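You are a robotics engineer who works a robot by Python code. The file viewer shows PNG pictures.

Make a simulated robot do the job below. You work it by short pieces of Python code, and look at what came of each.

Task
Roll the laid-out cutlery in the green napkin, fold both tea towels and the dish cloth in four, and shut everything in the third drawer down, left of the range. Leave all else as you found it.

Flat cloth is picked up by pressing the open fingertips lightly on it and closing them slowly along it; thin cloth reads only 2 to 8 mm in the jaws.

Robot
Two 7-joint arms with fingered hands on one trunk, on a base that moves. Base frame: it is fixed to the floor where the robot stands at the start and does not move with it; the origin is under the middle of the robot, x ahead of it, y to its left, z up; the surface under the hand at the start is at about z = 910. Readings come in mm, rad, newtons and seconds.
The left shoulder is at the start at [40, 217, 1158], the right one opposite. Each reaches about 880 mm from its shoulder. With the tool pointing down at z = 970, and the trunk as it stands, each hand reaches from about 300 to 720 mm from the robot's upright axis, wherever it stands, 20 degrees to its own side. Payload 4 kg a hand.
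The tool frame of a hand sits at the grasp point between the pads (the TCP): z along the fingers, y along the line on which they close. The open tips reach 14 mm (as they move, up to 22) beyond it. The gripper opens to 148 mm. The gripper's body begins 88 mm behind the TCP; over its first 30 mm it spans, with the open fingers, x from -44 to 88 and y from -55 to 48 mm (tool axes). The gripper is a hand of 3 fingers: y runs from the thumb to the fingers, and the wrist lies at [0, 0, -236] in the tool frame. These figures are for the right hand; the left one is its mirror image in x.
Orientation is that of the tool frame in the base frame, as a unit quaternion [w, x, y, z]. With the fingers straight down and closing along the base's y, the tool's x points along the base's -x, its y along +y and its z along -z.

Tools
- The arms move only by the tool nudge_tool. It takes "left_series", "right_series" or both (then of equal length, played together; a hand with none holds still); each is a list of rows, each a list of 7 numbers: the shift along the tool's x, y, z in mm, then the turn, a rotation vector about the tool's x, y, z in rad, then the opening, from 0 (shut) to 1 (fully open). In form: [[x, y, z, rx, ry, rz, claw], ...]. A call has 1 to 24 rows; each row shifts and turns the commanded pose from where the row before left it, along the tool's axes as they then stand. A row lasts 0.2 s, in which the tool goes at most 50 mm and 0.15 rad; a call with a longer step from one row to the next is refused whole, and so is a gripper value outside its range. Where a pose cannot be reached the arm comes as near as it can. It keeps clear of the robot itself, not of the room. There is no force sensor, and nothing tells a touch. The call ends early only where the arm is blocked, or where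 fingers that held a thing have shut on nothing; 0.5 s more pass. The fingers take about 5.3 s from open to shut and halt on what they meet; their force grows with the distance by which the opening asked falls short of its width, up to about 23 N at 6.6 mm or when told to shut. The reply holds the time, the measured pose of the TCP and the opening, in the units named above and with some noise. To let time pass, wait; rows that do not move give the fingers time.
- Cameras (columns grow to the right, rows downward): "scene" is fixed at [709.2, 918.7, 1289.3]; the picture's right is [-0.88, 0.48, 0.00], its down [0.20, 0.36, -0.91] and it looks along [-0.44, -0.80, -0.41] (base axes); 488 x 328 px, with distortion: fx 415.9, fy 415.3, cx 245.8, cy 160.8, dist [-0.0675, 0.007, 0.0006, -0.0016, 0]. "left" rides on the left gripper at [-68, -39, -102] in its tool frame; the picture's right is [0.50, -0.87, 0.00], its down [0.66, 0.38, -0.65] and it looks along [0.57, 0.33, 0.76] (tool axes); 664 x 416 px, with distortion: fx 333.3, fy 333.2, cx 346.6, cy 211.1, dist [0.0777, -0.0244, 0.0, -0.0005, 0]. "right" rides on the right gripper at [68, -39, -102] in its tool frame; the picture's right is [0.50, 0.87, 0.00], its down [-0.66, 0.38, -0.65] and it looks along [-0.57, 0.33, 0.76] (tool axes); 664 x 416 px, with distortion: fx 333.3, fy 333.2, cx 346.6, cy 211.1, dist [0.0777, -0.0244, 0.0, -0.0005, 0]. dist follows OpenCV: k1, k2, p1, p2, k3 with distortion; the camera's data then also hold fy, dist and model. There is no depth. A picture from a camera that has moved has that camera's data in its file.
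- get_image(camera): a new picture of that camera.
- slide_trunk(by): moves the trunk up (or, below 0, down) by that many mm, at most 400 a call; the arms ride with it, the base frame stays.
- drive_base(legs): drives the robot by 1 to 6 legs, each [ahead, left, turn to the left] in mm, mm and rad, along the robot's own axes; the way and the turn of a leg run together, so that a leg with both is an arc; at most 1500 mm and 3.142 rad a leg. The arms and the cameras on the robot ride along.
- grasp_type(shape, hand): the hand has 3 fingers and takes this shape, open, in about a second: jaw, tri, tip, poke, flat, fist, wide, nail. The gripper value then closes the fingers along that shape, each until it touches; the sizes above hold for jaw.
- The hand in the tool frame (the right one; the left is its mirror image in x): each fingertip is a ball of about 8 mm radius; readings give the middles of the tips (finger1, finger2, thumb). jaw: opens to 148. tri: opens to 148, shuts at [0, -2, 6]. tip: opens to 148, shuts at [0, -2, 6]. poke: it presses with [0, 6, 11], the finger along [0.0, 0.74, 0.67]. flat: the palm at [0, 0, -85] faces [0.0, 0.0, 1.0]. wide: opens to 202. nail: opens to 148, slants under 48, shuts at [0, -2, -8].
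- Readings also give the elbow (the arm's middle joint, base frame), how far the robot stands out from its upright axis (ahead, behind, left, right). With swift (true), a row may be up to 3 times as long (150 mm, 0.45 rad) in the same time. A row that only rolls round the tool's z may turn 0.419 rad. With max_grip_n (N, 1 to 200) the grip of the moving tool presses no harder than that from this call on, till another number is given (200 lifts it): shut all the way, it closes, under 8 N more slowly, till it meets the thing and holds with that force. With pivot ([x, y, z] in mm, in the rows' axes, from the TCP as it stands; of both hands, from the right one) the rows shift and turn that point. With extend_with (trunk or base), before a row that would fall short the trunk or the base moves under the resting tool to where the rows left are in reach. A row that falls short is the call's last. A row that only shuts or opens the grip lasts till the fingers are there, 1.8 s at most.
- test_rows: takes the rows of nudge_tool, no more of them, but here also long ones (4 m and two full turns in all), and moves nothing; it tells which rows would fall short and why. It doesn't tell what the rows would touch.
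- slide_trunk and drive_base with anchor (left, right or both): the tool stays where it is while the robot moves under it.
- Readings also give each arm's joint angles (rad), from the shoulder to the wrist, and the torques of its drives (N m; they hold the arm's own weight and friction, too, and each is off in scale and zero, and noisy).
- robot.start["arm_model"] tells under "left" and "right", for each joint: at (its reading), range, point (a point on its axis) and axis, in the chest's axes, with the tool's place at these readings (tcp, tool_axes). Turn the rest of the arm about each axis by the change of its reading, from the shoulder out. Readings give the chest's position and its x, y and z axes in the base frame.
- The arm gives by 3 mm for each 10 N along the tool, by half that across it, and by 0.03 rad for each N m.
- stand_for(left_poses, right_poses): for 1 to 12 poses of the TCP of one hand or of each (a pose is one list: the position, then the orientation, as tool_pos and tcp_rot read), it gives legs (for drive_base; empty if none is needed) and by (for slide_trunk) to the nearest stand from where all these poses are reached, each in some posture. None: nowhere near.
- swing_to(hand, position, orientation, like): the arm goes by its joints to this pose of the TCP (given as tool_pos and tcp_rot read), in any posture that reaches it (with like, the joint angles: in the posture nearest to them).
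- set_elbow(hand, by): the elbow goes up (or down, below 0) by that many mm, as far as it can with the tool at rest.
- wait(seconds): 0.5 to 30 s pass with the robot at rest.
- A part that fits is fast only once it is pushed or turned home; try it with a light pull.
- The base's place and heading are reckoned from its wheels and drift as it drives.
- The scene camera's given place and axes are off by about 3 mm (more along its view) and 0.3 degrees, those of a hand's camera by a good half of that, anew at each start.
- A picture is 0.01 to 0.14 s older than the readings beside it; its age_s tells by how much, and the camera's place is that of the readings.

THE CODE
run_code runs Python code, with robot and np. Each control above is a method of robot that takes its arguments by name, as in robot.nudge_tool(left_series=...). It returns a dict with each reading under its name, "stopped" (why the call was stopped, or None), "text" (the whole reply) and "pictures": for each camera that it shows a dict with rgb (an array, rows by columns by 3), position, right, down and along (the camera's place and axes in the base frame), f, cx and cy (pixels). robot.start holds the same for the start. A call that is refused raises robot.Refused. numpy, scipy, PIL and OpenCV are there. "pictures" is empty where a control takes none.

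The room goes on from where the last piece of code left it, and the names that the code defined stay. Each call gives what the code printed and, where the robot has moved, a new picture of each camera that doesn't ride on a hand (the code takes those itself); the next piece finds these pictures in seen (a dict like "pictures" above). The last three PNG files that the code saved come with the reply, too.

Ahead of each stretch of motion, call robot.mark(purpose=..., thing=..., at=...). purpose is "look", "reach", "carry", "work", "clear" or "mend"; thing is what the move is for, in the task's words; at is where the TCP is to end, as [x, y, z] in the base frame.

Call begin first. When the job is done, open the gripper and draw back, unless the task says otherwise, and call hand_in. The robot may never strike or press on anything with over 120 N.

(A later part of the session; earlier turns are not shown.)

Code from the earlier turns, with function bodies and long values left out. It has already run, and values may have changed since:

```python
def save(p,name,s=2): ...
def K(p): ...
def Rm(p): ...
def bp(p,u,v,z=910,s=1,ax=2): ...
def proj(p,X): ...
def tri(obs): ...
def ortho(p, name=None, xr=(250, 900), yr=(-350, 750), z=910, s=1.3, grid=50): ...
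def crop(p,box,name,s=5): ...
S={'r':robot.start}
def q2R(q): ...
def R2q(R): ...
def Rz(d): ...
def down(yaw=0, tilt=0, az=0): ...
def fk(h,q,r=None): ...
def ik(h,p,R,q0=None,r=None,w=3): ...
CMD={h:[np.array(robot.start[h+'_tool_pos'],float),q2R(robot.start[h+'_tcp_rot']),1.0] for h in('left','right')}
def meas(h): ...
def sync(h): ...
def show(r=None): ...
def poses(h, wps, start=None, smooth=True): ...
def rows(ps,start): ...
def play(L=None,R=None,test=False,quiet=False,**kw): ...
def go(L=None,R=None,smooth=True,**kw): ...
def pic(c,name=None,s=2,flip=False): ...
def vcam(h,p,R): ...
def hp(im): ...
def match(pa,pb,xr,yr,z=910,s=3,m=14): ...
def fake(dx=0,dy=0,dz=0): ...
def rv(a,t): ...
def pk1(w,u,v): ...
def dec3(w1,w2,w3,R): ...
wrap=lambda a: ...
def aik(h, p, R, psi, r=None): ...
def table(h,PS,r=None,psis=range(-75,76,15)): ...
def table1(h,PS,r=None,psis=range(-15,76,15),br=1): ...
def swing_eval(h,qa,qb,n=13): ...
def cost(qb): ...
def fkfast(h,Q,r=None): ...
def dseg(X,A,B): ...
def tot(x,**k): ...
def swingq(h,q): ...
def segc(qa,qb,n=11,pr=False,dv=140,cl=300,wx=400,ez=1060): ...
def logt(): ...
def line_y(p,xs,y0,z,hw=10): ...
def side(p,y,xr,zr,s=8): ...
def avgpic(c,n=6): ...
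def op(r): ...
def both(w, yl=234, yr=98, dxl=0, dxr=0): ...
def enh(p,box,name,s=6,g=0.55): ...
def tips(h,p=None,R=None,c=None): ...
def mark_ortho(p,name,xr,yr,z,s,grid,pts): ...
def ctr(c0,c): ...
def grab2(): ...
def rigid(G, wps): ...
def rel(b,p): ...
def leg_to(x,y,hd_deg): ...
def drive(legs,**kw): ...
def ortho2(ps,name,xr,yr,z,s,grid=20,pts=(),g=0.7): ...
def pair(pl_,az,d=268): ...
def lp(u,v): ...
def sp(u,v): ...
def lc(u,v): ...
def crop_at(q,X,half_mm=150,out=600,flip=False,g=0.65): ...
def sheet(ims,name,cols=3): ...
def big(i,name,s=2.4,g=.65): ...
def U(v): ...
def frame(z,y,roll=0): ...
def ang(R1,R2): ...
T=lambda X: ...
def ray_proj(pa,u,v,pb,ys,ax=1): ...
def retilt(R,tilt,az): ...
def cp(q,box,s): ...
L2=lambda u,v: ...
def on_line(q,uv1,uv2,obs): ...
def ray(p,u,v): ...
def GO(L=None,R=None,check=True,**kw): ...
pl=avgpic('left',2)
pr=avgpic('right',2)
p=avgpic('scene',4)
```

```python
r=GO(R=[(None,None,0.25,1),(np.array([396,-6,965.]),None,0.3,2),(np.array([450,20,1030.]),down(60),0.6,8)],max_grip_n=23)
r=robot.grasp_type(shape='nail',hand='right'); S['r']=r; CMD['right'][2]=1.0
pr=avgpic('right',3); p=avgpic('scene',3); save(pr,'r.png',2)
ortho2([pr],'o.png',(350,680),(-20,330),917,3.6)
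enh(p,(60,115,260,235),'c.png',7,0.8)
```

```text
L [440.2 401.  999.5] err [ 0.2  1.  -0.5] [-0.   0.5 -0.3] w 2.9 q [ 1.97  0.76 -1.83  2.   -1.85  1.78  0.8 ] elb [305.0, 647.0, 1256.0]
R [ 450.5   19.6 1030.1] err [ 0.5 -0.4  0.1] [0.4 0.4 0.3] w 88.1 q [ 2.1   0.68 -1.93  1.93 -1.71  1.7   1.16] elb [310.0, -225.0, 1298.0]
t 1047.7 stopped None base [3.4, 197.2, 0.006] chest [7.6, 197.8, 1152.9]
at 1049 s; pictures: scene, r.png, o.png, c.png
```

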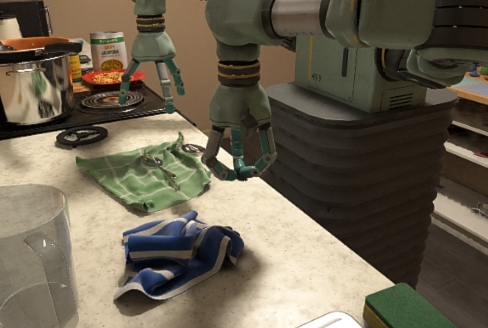

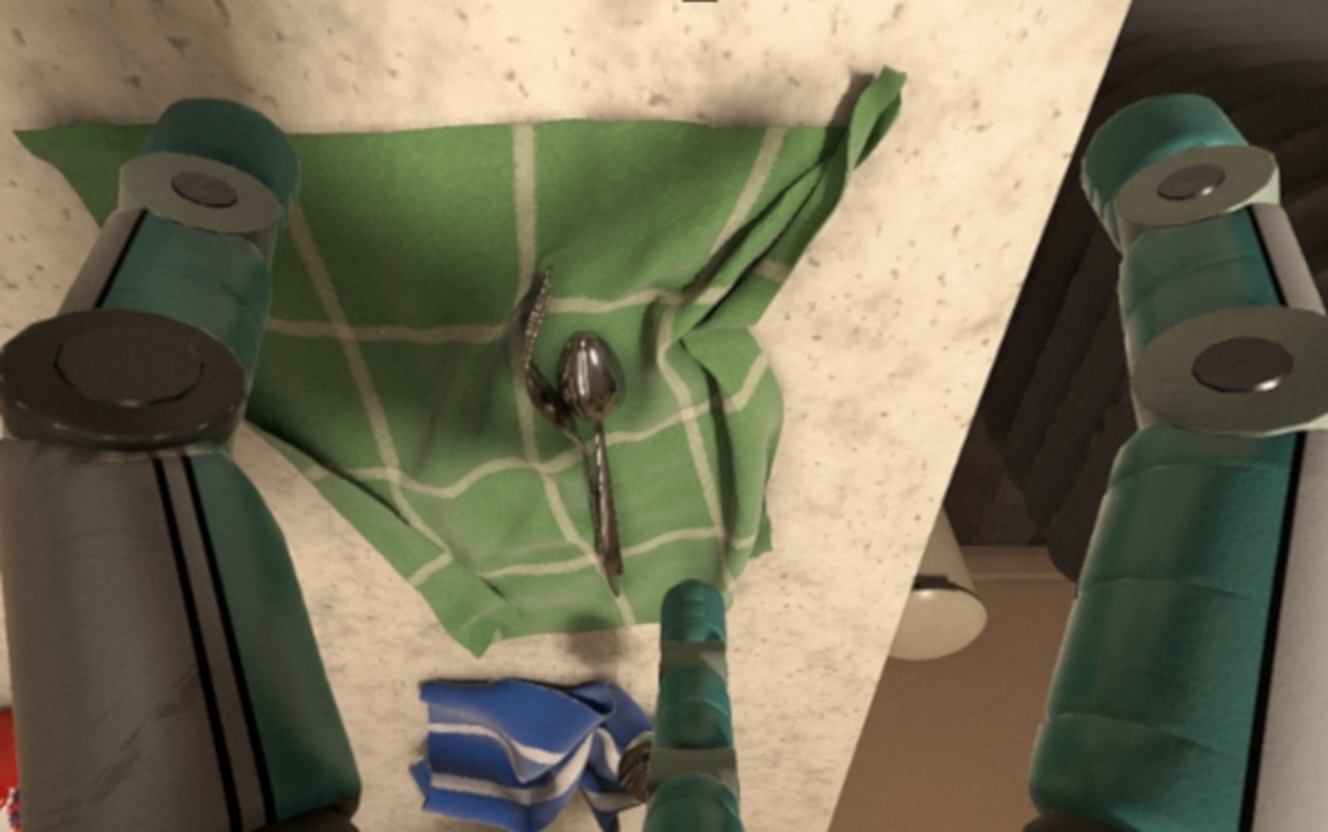

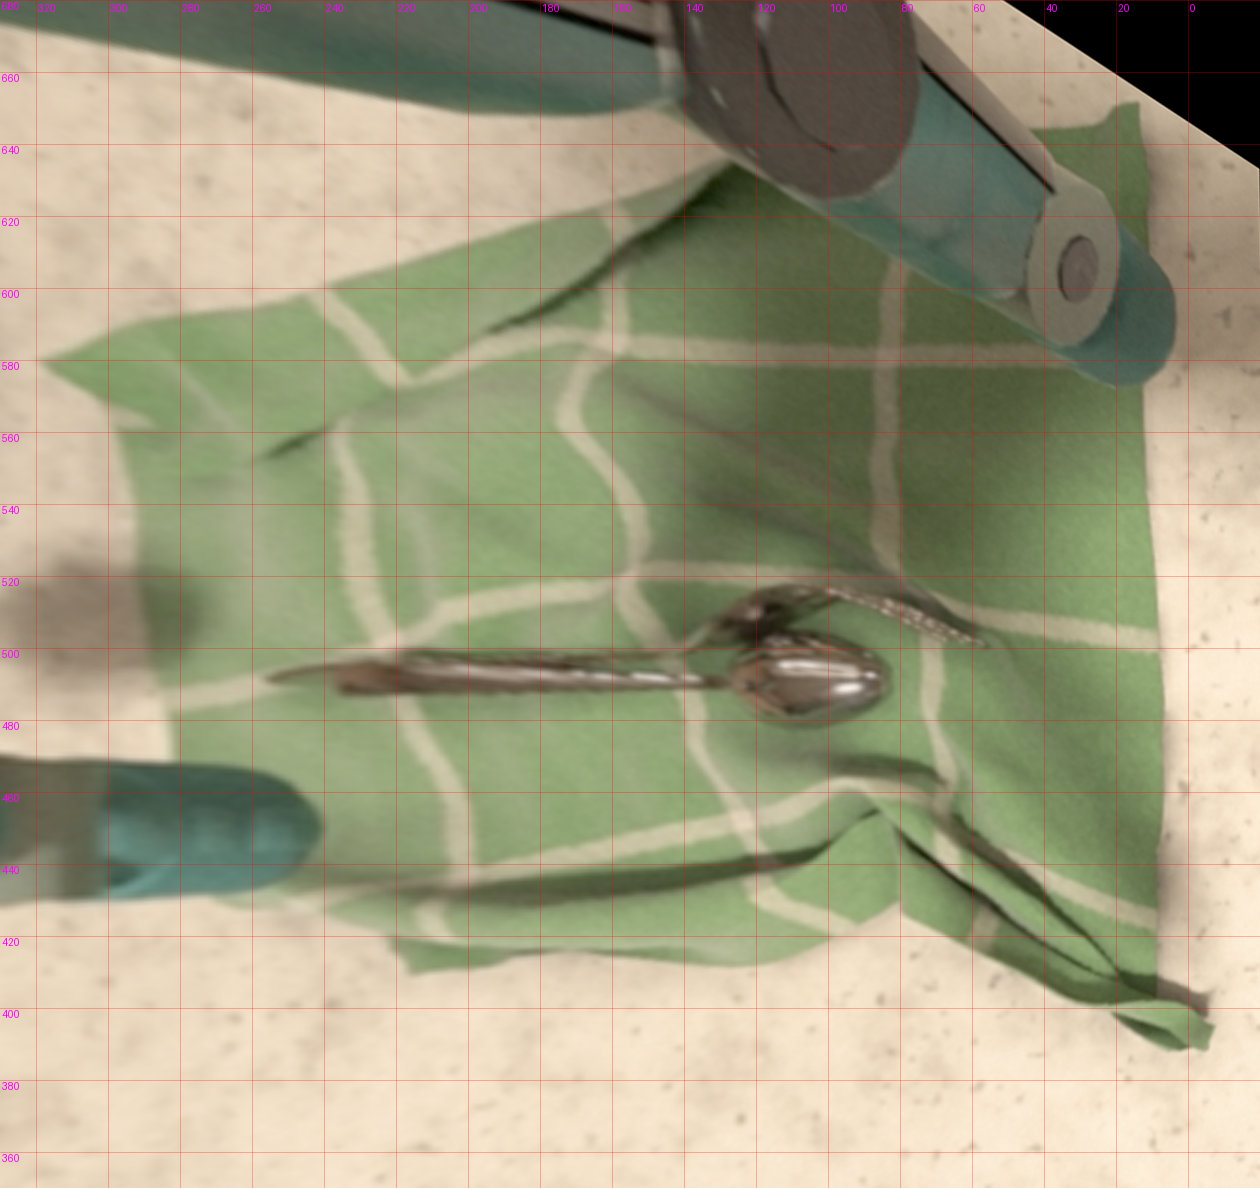

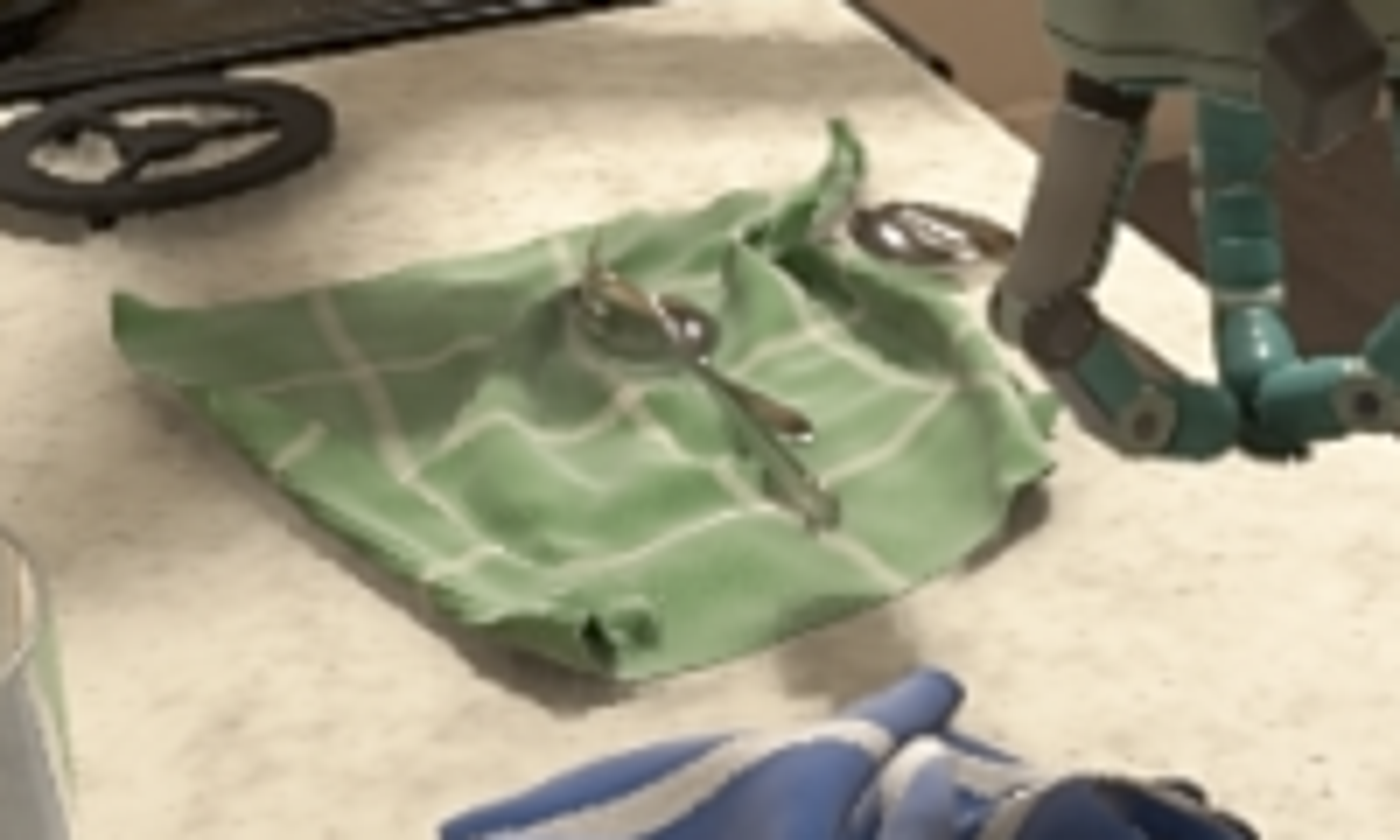

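```python
pl=avgpic('left',2); f=cp(p,(60,115),7)
tip,e=tri([(pl,955,728,2),f(853,228)]); print(tip,e)
P0,R0=np.array(S['r']['left_tool_pos']),q2R(S['r']['left_tcp_rot'])
loc=R0.T@(tip-P0); print('tip in tool',loc)
for z in (0,-5,-10): 
    print(z, R0.T@(bp(pl,672,272,P0[2]-z,2)-P0), R0.T@(bp(pl,890,650,P0[2]+12-z,2)-P0))
for yw in (-80,-88,-95):
    rt=go(L=[(np.array([470,250,1010.]),down(10),0.0,14),(np.array([484,88,985.]),down(yw),0.0,14),(np.array([484,88,925.]),down(yw),0.0,4)],R=[(np.array([440,-130,1030.]),down(30),0.5,14)],test=True)
    print(yw,rt['text'][:300])
```

```text
[470.8  241.77 997.96] [2.5, 2.5]
tip in tool [162.04  -3.69   1.29]
0 [-22.31  -8.77  -0.02] [ 89.43  -5.35 -12.22]
-5 [-24.55 -10.26  -5.02] [ 80.72  -7.23 -17.21]
-10 [-26.78 -11.76 -10.03] [ 72.02  -9.11 -22.21]
left rows 32 max step 18.8 0.112
right rows 32 max step 10.7 0.087
every row is in reach
left fingertips at the last pose, as now bent (base frame): [[486.0, 93.0, 931.0], [476.0, 89.0, 932.0], [488.0, 71.0, 932.0]]
right fingertips at the last pose, as now bent (base frame): [[455.0, -212.0, 1023.0], [364.0, -103.0, 1024.0], [503.0, -78.0, 1023.0]]
-80 every row is in reach
left fingertips at the last pose, as now bent (base frame): [[486.0, 93.0, 931.0], [476.0, 89.0, 932.0], [488.0, 71.0, 932.0]]
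right fingertips at the last pose, as now bent (base frame): [[455.0, -212.0, 1023.0], [364.0, -103.0, 1024.0], [503.0, -78.0, 1023.0]]
left rows 32 max step 18.8 0.122
right rows 32 max step 10.7 0.087
every row is in reach
left fingertips at the last pose, as now bent (base frame): [[487.0, 92.0, 932.0], [476.0, 90.0, 932.0], [486.0, 71.0, 932.0]]
right fingertips at the last pose, as now bent (base frame): [[455.0, -212.0, 1023.0], [364.0, -103.0, 1024.0], [503.0, -78.0, 1023.0]]
-88 every row is in reach
left fingertips at the last pose, as now bent (base frame): [[487.0, 92.0, 932.0], [476.0, 90.0, 932.0], [486.0, 71.0, 932.0]]
right fingertips at the last pose, as now bent (base frame): [[455.0, -212.0, 1023.0], [364.0, -103.0, 1024.0], [503.0, -78.0, 1023.0]]
left rows 32 max step 18.8 0.131
right rows 32 max step 10.7 0.087
every row is in reach
left fingertips at the last pose, as now bent (base frame): [[487.0, 92.0, 932.0], [476.0, 91.0, 932.0], [484.0, 71.0, 932.0]]
right fingertips at the last pose, as now bent (base frame): [[455.0, -212.0, 1023.0], [364.0, -103.0, 1024.0], [503.0, -78.0, 1023.0]]
-95 every row is in reach
left fingertips at the last pose, as now bent (base frame): [[487.0, 92.0, 932.0], [476.0, 91.0, 932.0], [484.0, 71.0, 932.0]]
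right fingertips at the last pose, as now bent (base frame): [[455.0, -212.0, 1023.0], [364.0, -103.0, 1024.0], [503.0, -78.0, 1023.0]]
at 1049 s; pictures: scene
```

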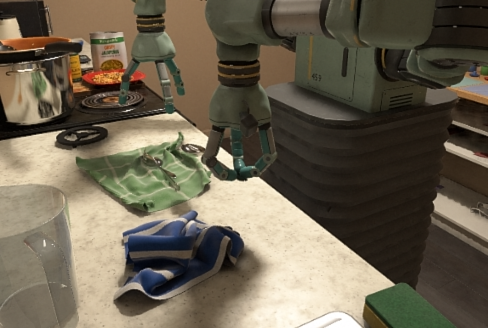

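```python
robot.mark(purpose='mend',thing='spoon',at=[474,87,934])
r=GO(L=[(np.array([485,260,1015.]),down(10),0.0,12),(np.array([476,87,990.]),down(-89),0.0,12)],R=[(np.array([440,-120,1030.]),down(40),0.6,8)],max_grip_n=23)
r=GO(L=[(np.array([474,87,945.]),down(-89,3,-90),0.0,4)],max_grip_n=23)
pl=pic('left','l.png'); pr=pic('right','r.png')
p=avgpic('scene',3); enh(p,(60,115,260,235),'c.png',7,0.8)
```

```text
L [474.7  86.4 989.6] err [-1.3 -0.6 -0.4] [-0.1  0.5 -0.2] w 3.1 q [ 1.89 -0.09 -1.79  1.34 -1.72  1.71 -0.55] elb [386.0, 352.0, 1261.0]
R [ 440.7 -121.2 1029.4] err [ 0.7 -1.2 -0.6] [ 0.4 -0.2  0.4] w 88.3 q [ 2.27  0.97 -2.15  1.93 -1.76  1.76 -0.58] elb [228.0, -305.0, 1288.0]
t 1056.9 stopped None base [3.4, 197.2, 0.006] chest [7.4, 195.0, 1152.6]
L [472.3  86.7 945.2] err [-1.7 -0.3  0.2] [ 0.   0.6 -0.3] w 3.1 q [ 1.8  -0.05 -1.79  1.41 -1.77  1.59 -0.45] elb [397.0, 366.0, 1228.0]
R [ 440.8 -121.1 1029.4] err [ 0.8 -1.1 -0.6] [ 0.4 -0.2  0.4] w 88.3 q [ 2.27  0.97 -2.15  1.93 -1.76  1.76 -0.58] elb [228.0, -305.0, 1288.0]
t 1058.2 stopped None base [3.4, 197.2, 0.006] chest [7.6, 195.2, 1152.6]
at 1058 s; pictures: scene, l.png, r.png, c.png
```

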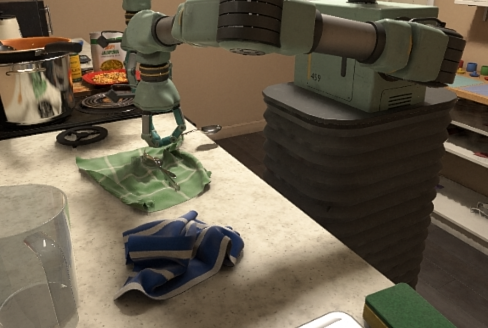

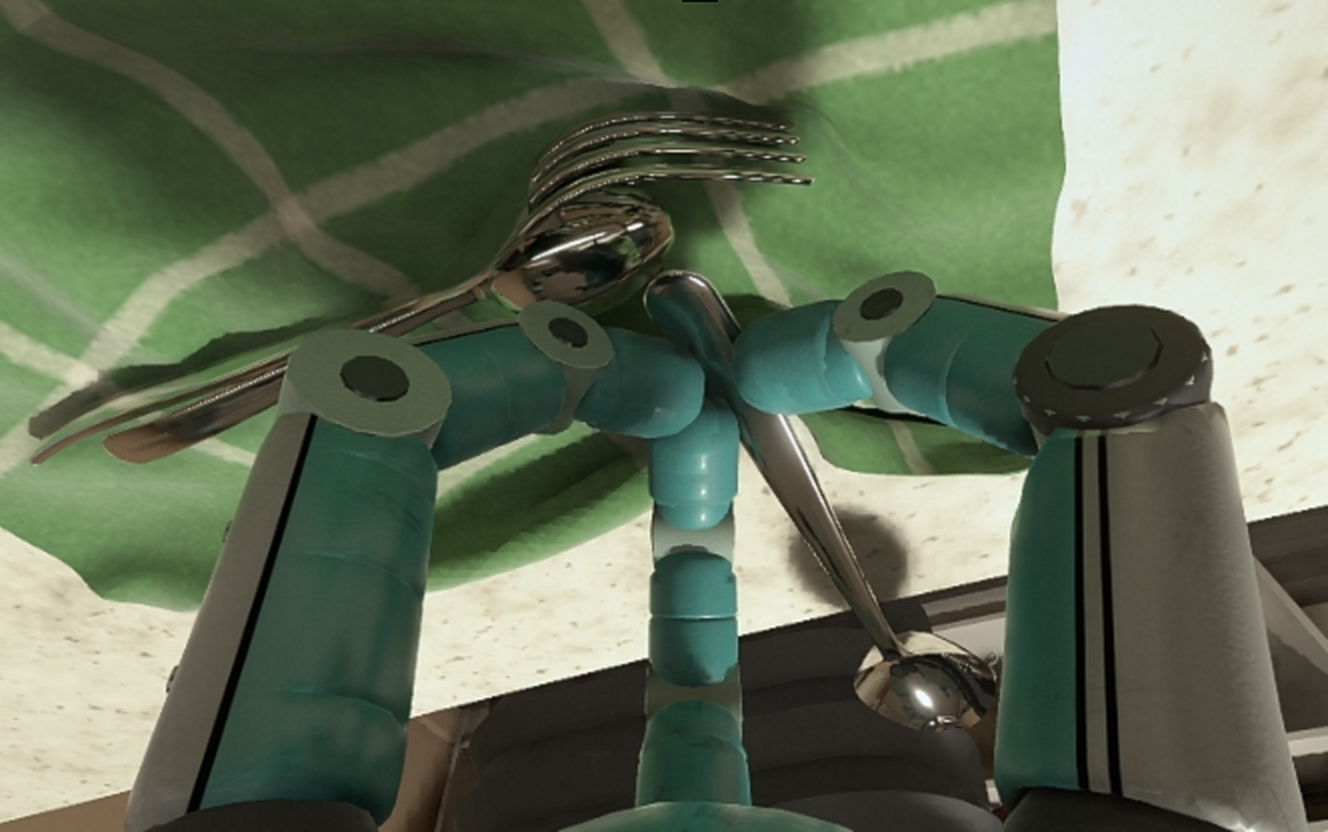

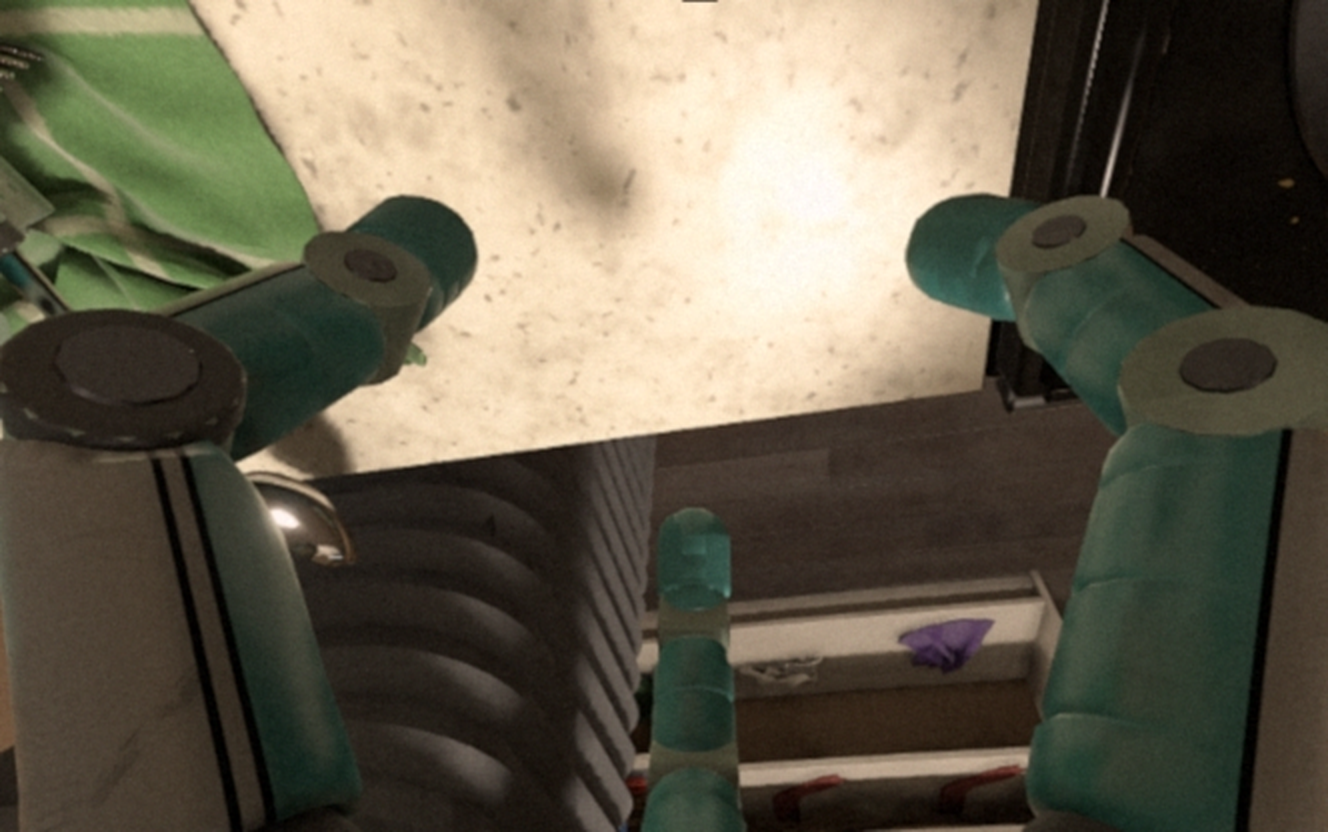

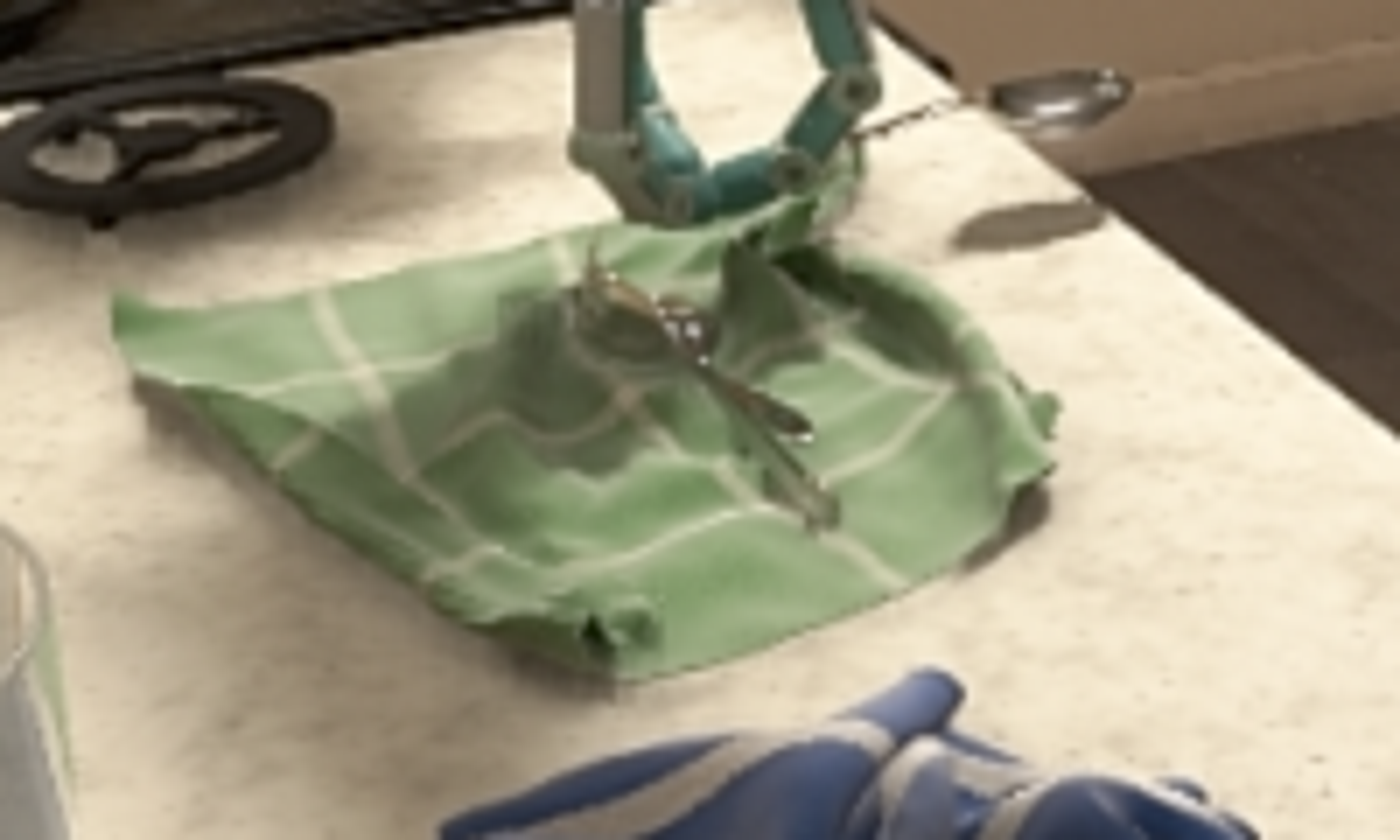

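```python
R0=np.diag([-1.,1.,-1.])
import types
users={}
for n,o in list(globals().items()):
    if isinstance(o,types.FunctionType) and o.__module__ in(None,'__main__') or (isinstance(o,types.FunctionType) and o.__globals__ is globals()):
        for g in o.__code__.co_names:
            if g in globals() and not isinstance(globals()[g],(types.FunctionType,types.ModuleType,type)): users.setdefault(g,[]).append(n)
print(users)
print(np.round(down(90),2)); print(np.round(CMD['left'][1],2))
```

```text
{'R0': ['down'], 'S': ['fk', 'ik', 'meas', 'show', 'play', 'fake', 'aik', 'fkfast', 'swingq', 'logt', 'leg_to', 'drive'], 'AM': ['fk', 'ik'], 'x': ['ik'], 'CMD': ['sync', 'show', 'poses', 'play', 'swingq', 'tips', 'grab2'], 'robot': ['play', 'pic', 'swingq', 'avgpic', 'drive'], 'P': ['pic', 'avgpic'], 'HIST': ['pic', 'avgpic', 'big'], 'MD': ['aik', 'fkfast'], 'qs': ['cost', 'tot'], 'tp': ['cost'], 'b': ['cost'], 'qe': ['tot'], 'TIPS': ['logt'], 'Q': ['T'], 'c0': ['T'], 'nv': ['ctr'], 'p': ['sp'], 'pl': ['lp', 'lc', 'L2']}
[[-0. -1.  0.]
 [-1.  0.  0.]
 [ 0.  0. -1.]]
[[-0.98 -0.18  0.  ]
 [-0.18  0.98 -0.05]
 [ 0.01 -0.04 -1.  ]]
at 1058 s; pictures: none, as the robot has not moved
```

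```python
r=GO(L=[(np.array([475,87,972.]),down(-10),0.0,4),(np.array([475,87,972.]),down(-80),0.0,8),(np.array([475,87,945.]),down(-89,3,-90),0.0,4)],R=[(np.array([430,-110,1030.]),down(50),0.6,12)],max_grip_n=23)
pl=pic('left','l.png'); pr=pic('right','r.png')
p=avgpic('scene',3); enh(p,(60,115,260,235),'c.png',7,0.8)
```

```text
L [473.6  87.4 945.4] err [-1.4  0.4  0.4] [-0.2  0.5 -0.1] w 3.1 q [ 1.83 -0.06 -1.85  1.42 -1.69  1.52 -2.18] elb [395.0, 366.0, 1240.0]
R [ 430.3 -110.5 1029.5] err [ 0.3 -0.5 -0.5] [0.3 0.4 0.4] w 88.3 q [ 2.22  0.99 -2.07  1.98 -1.79  1.81  1.02] elb [231.0, -309.0, 1278.0]
t 1061.8 stopped None base [3.4, 197.2, 0.006] chest [7.6, 195.3, 1153.8]
at 1062 s; pictures: scene, l.png, r.png, c.png
```

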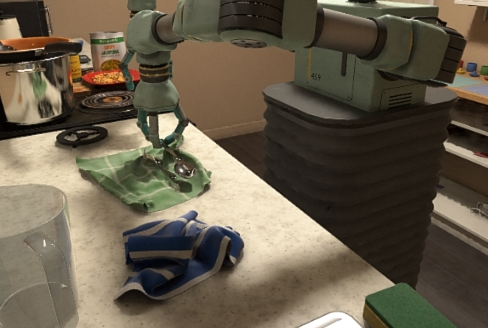

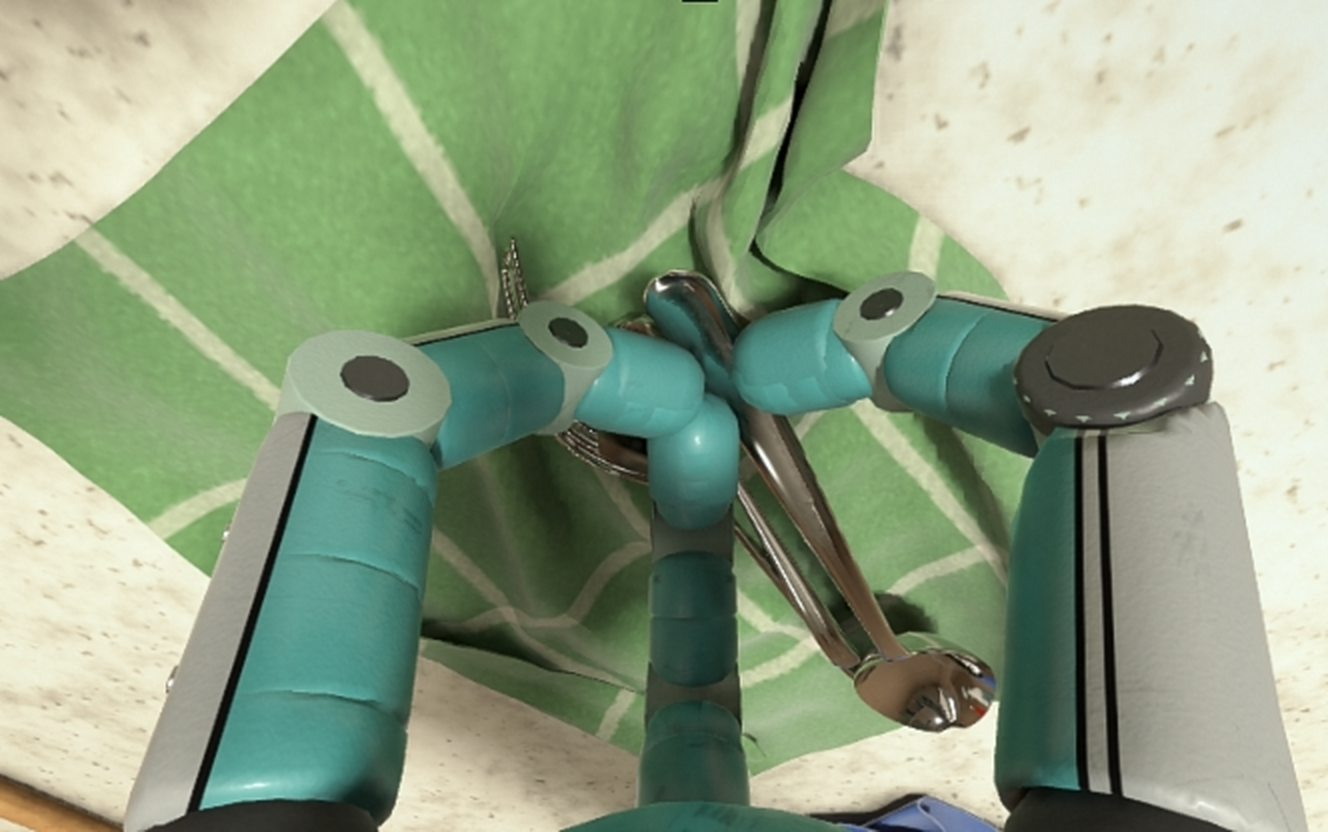

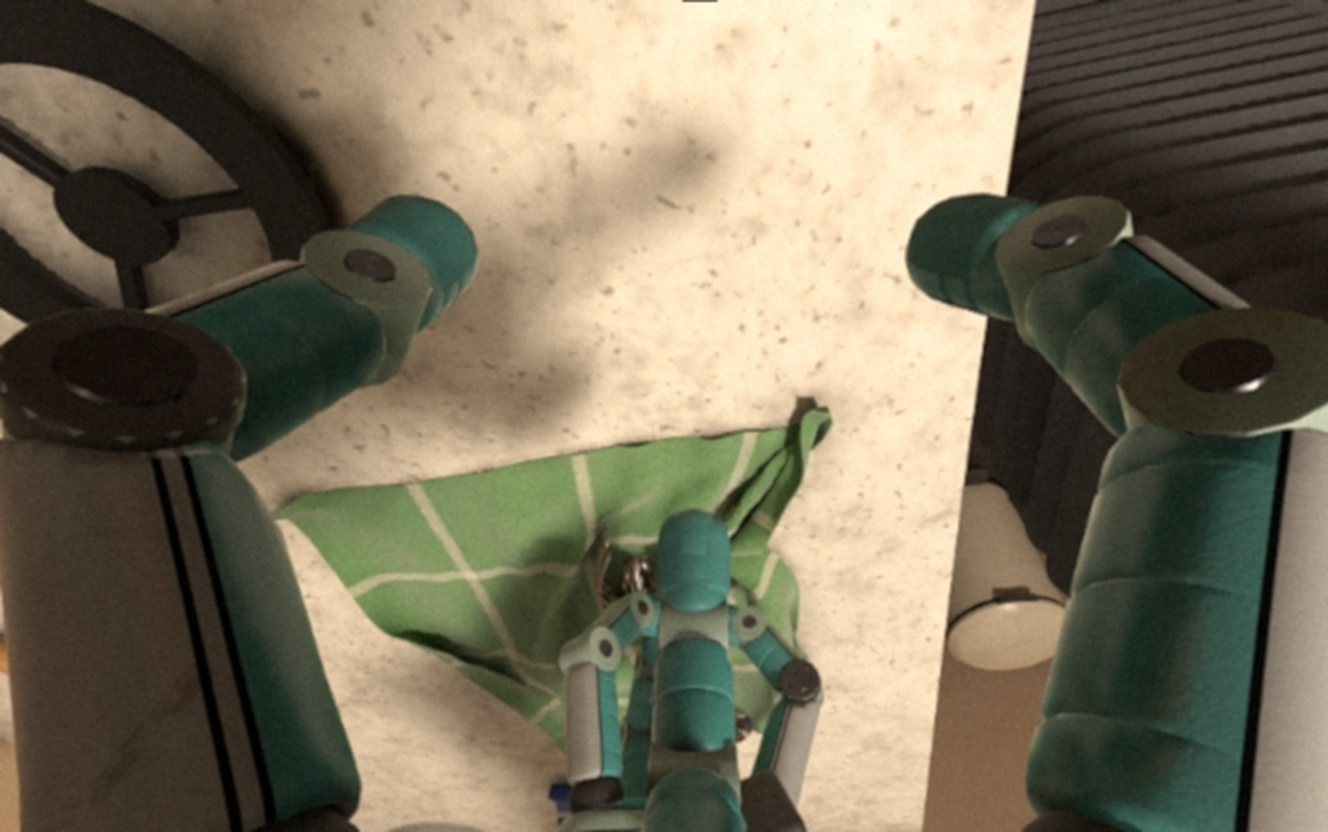

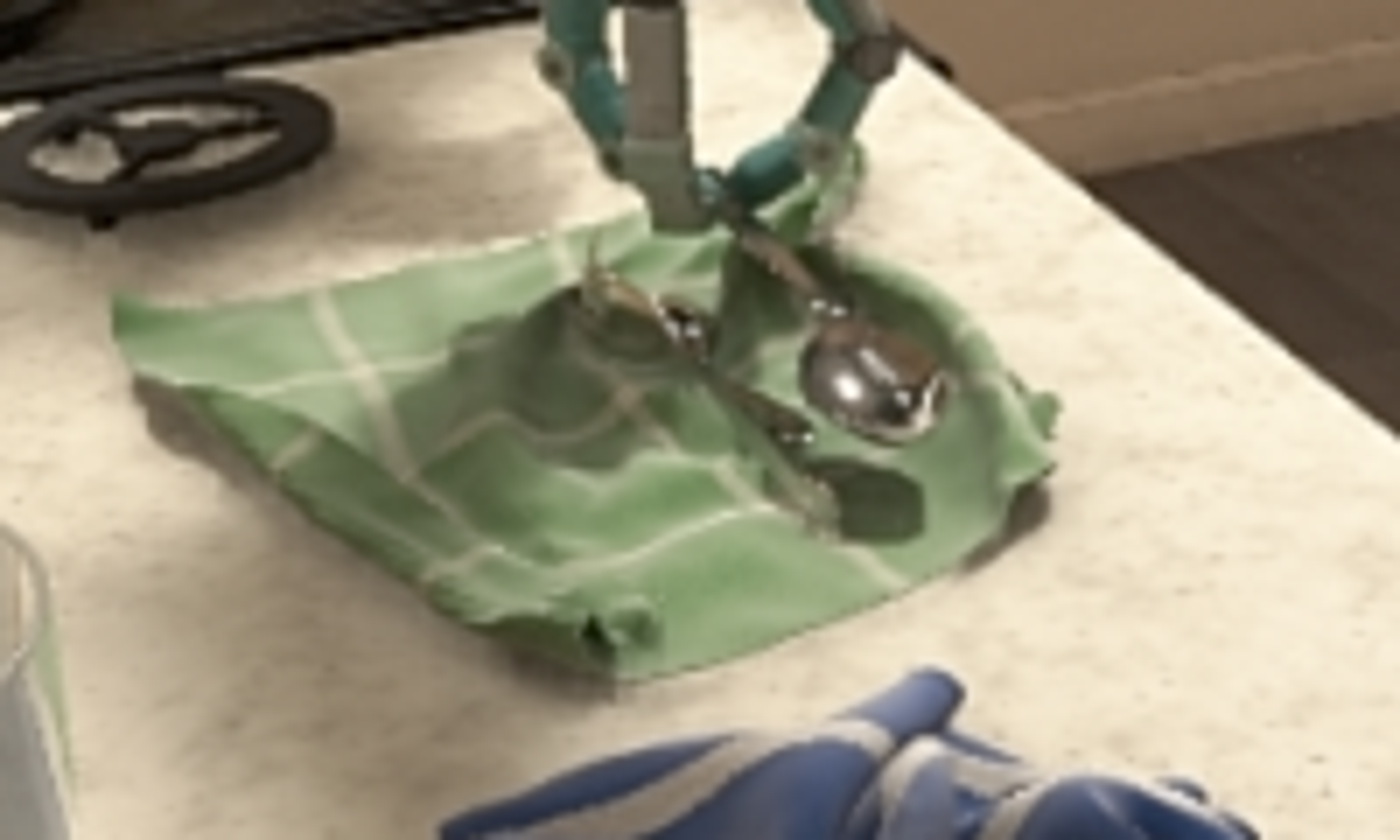

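```python
r=GO(L=[(np.array([478,87,934.]),None,0.0,3)],max_grip_n=23)
r=GO(L=[(None,None,0.12,1),(None,None,0.12,1),(np.array([477,87,952.]),None,0.16,2),(np.array([470,110,985.]),down(-70),0.3,3)])
pl=pic('left','l0.png')
r=GO(L=[(np.array([430,300,1020.]),down(100),0.7,12)],R=[(np.array([400,-50,1020.]),down(50),0.7,12)],swift=True)
for h in('left','right'):
    r=robot.grasp_type(shape='jaw',hand=h); S['r']=r; CMD[h][2]=1.0
pl=avgpic('left',2); pr=avgpic('right',2)
ortho2([pl,pr],'o.png',(360,560),(-30,310),918,3.8)
save(pl,'l.png',2)
p=avgpic('scene',3); enh(p,(110,115,240,225),'c.png',9,0.8)
```

```text
L [476.5  87.  933.7] err [-1.5  0.  -0.3] [-0.2  0.5 -0. ] w 3.1 q [ 1.81 -0.06 -1.86  1.4  -1.7   1.5  -2.18] elb [396.0, 364.0, 1232.0]
R [ 430.2 -110.5 1029.5] err [ 0.2 -0.5 -0.5] [0.3 0.4 0.4] w 88.3 q [ 2.22  0.99 -2.07  1.98 -1.79  1.81  1.02] elb [231.0, -309.0, 1278.0]
t 1062.8 stopped None base [3.4, 197.2, 0.006] chest [7.4, 195.2, 1153.8]
L [468.5 110.  985.2] err [-1.5  0.   0.2] [-0.   0.6 -0. ] w 47.3 q [ 1.92 -0.03 -1.84  1.45 -1.66  1.62 -1.9 ] elb [387.0, 376.0, 1272.0]
R [ 430.2 -110.6 1029.5] err [ 0.2 -0.6 -0.5] [0.3 0.4 0.4] w 88.3 q [ 2.22  0.99 -2.07  1.98 -1.79  1.81  1.02] elb [231.0, -309.0, 1278.0]
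t 1065.6 stopped None base [3.4, 197.2, 0.006] chest [7.2, 195.3, 1153.8]
L [ 429.9  300.7 1019.9] err [-0.1  0.7 -0.1] [-0.1  0.4 -0.3] w 100.3 q [ 1.95  0.52 -1.72  1.96 -1.81  1.79  1.01] elb [351.0, 571.0, 1272.0]
R [ 399.9  -51.1 1019.8] err [-0.1 -1.1 -0.2] [0.3 0.4 0.4] w 101.8 q [ 2.16  0.92 -1.97  2.14 -1.77  1.75  1.29] elb [254.0, -291.0, 1280.0]
t 1068.7 stopped None base [3.4, 197.2, 0.006] chest [7.2, 196.4, 1152.4]
at 1071 s; pictures: scene, o.png, l.png, c.png
```

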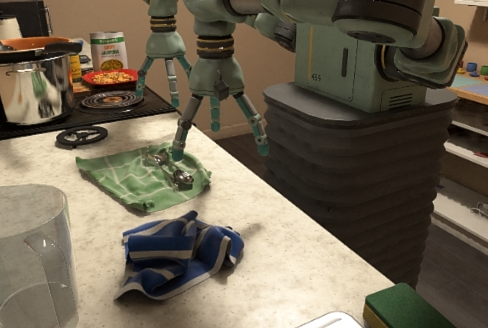

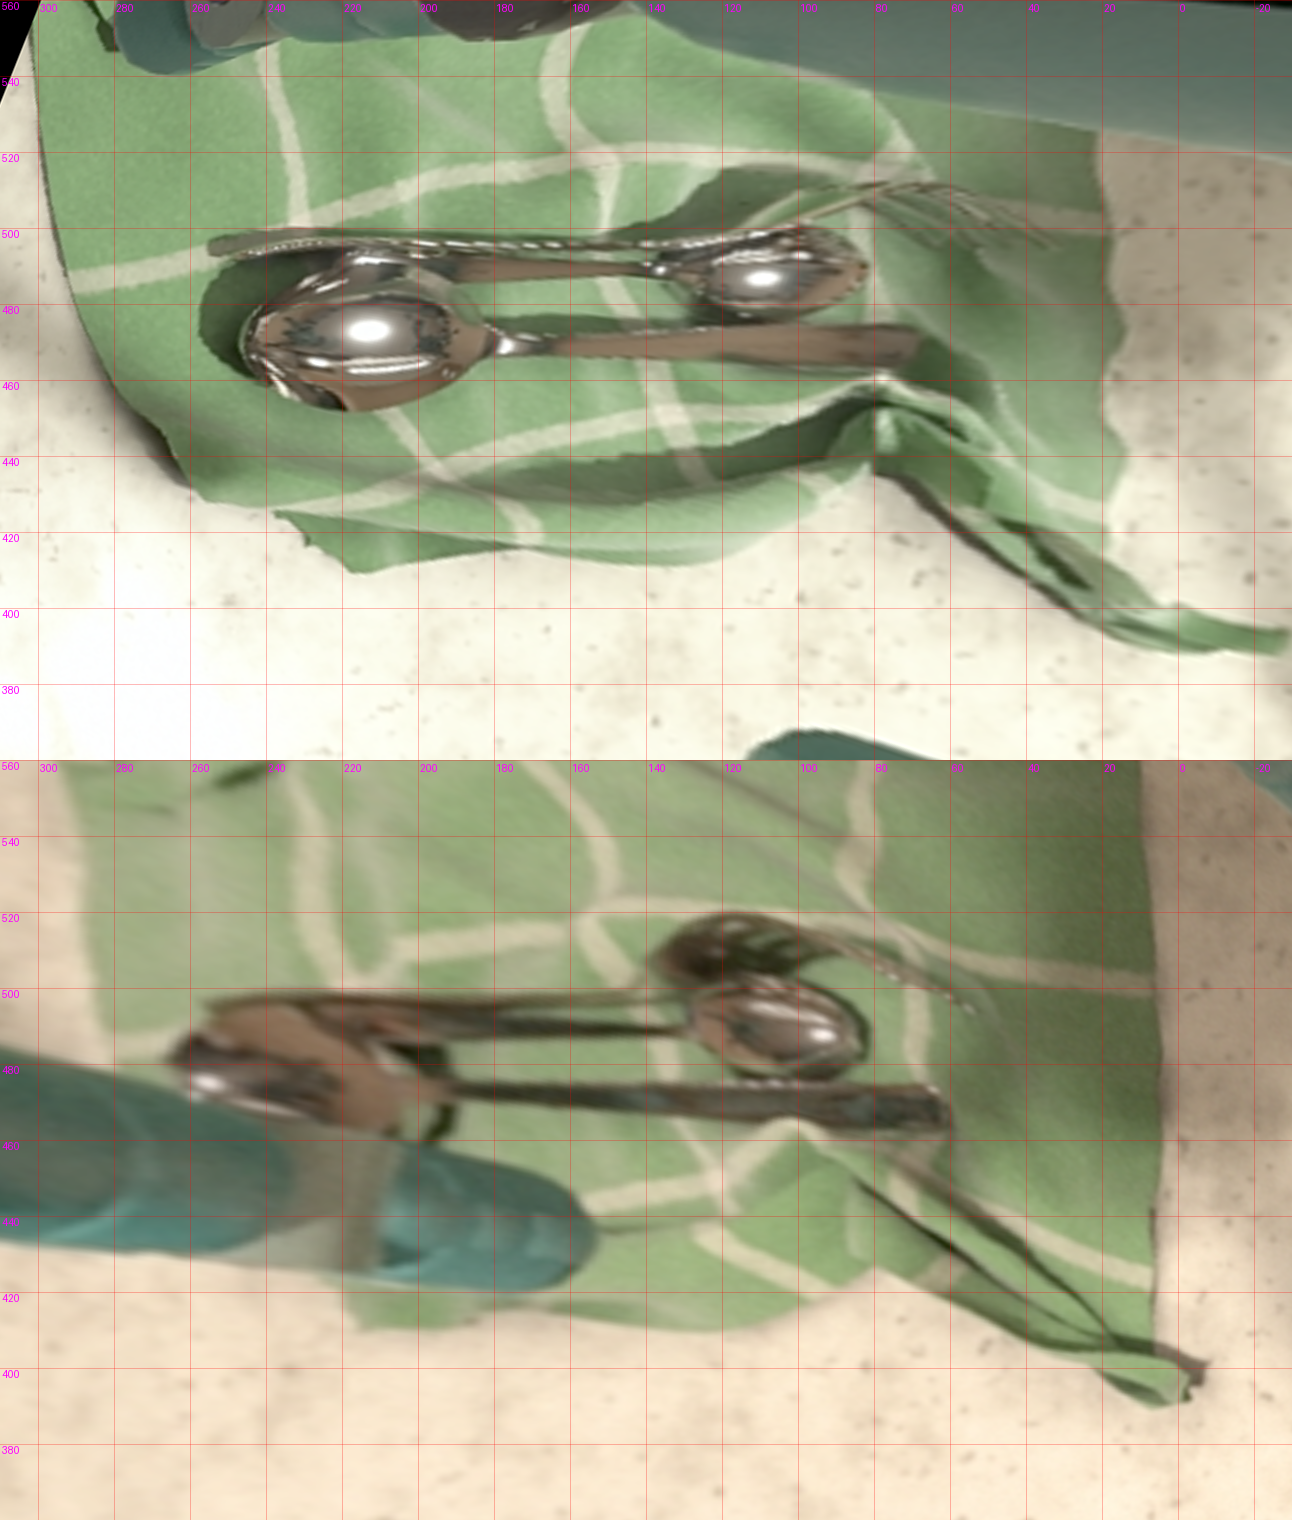

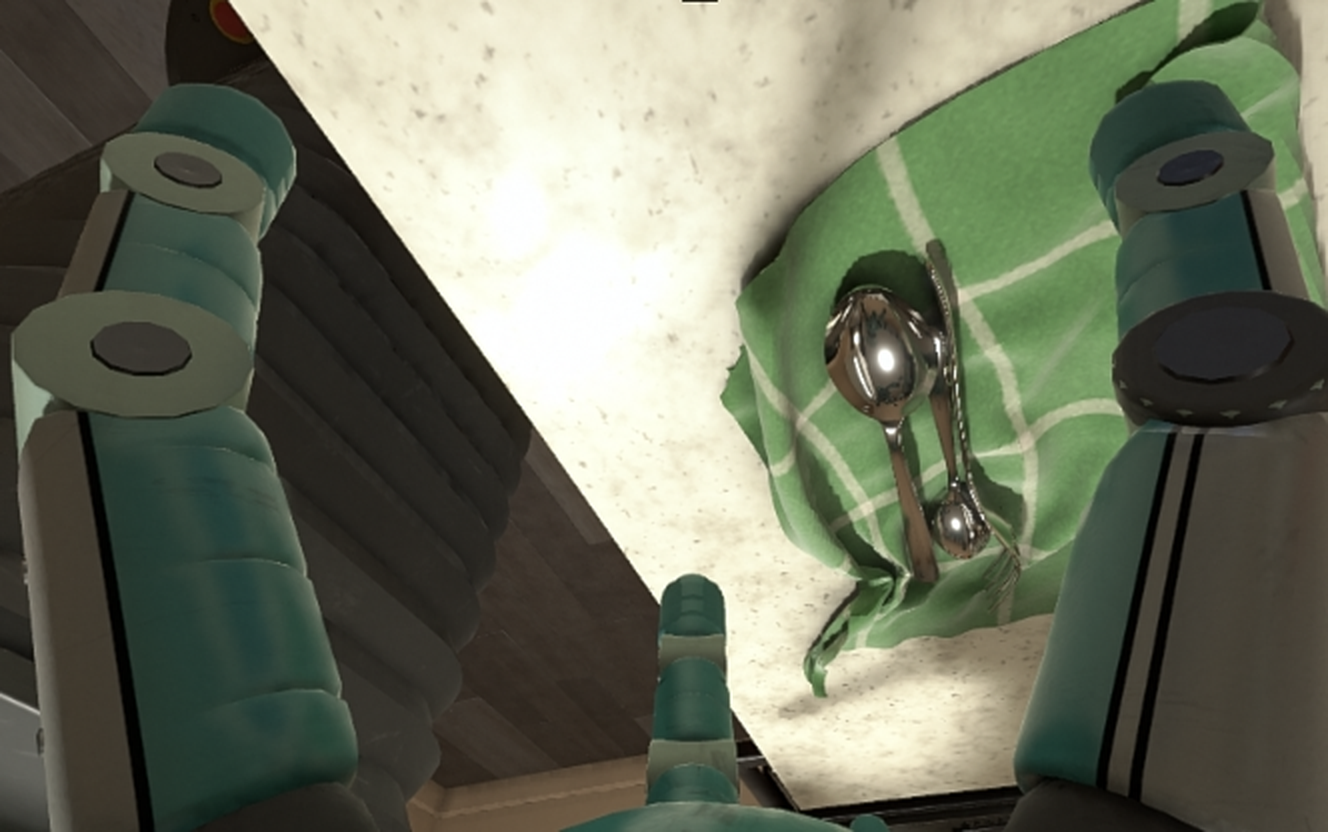

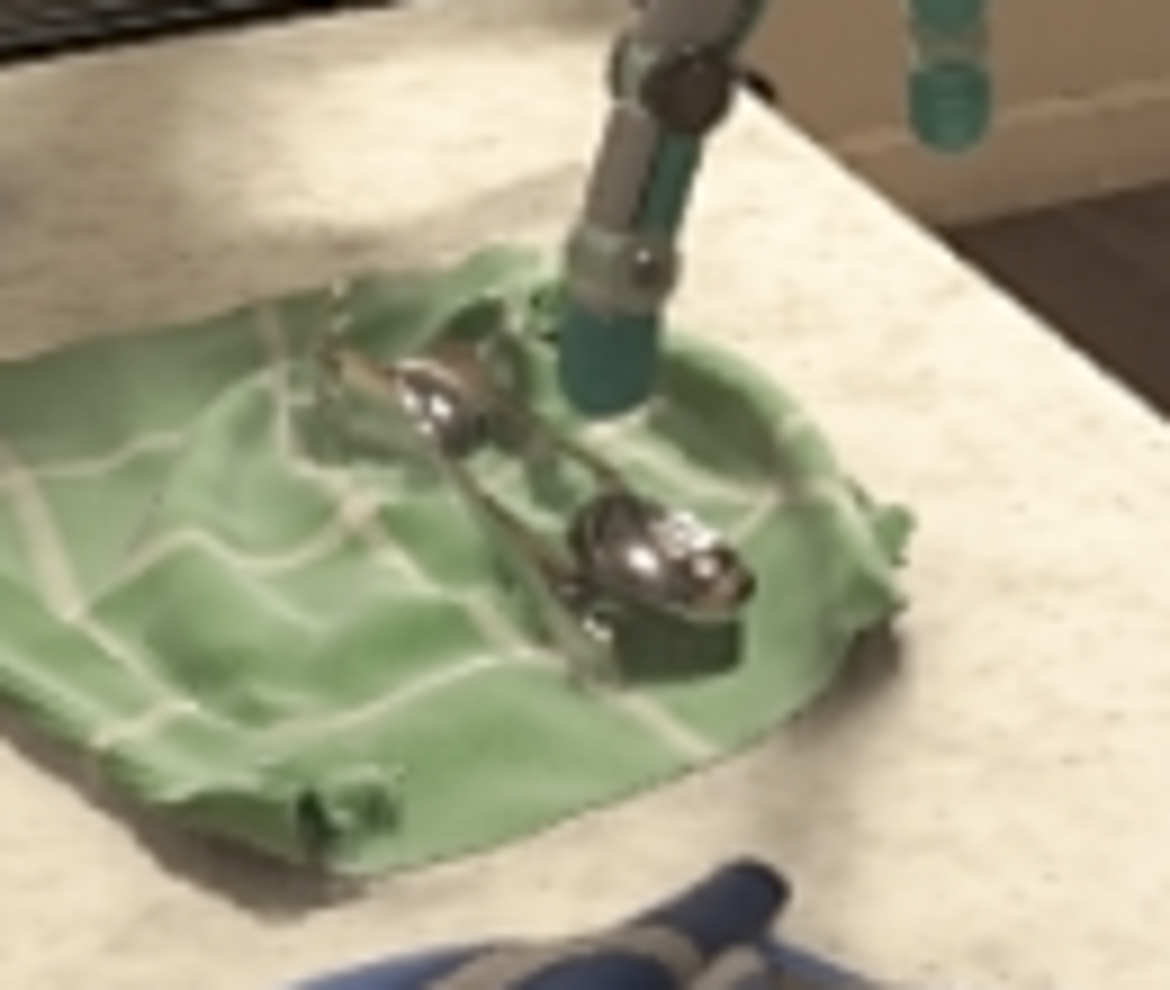

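```python
robot.mark(purpose='mend',thing='green napkin',at=[350,255,925])
Rl=down(90,9,180); off=Rl@np.array([0,-(8+74*.3),6.])
def tcp_for(t): return np.array(t,float)-off
PL1,PR1=pl,pr
r=GO(L=[(tcp_for([413,213,950]),Rl,0.3,9),(tcp_for([413.5,213,926]),None,0.3,3)],R=[(np.array([392,-8,1000.]),down(50),0.3,12)])
pl=pic('left','l0.png'); pr=avgpic('right',2); save(pr,'r.png',2)
r=GO(L=[(tcp_for([413.5,213,918.8]),None,0.3,2),(tcp_for([408,219,918.8]),None,0.3,2),(tcp_for([378,256,918.8]),None,0.3,6)],smooth=False)
pl=pic('left','l.png')
```

```text
L [383.4 213.5 937.1] err [-1.21  0.5   0.45] [ 0.1  0.4 -0.3] w 43.9 q [ 1.75  0.28 -1.73  1.91 -1.8   1.7   1.05] elb [395.0, 490.0, 1212.0]
R [391.9  -8.4 999.6] err [-0.1 -0.4 -0.4] [0.3 0.4 0.4] w 45.6 q [ 2.09  0.81 -1.94  2.19 -1.76  1.66  1.48] elb [284.0, -265.0, 1279.0]
t 1073.5 stopped None base [3.4, 197.2, 0.006] chest [7.4, 196.4, 1152.5]
L [348.9 257.  930.6] err [-0.21  1.    1.15] [ 0.1  0.3 -0.3] w 44.9 q [ 1.74  0.41 -1.73  2.12 -1.83  1.68  1.15] elb [384.0, 534.0, 1207.0]
R [391.7  -8.3 999.7] err [-0.3 -0.3 -0.3] [0.3 0.4 0.4] w 44.6 q [ 2.09  0.81 -1.94  2.19 -1.76  1.66  1.48] elb [284.0, -265.0, 1279.0]
t 1076.1 stopped None base [3.4, 197.2, 0.006] chest [7.1, 196.6, 1152.5]
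at 1076 s; pictures: scene, l0.png, r.png, l.png
```

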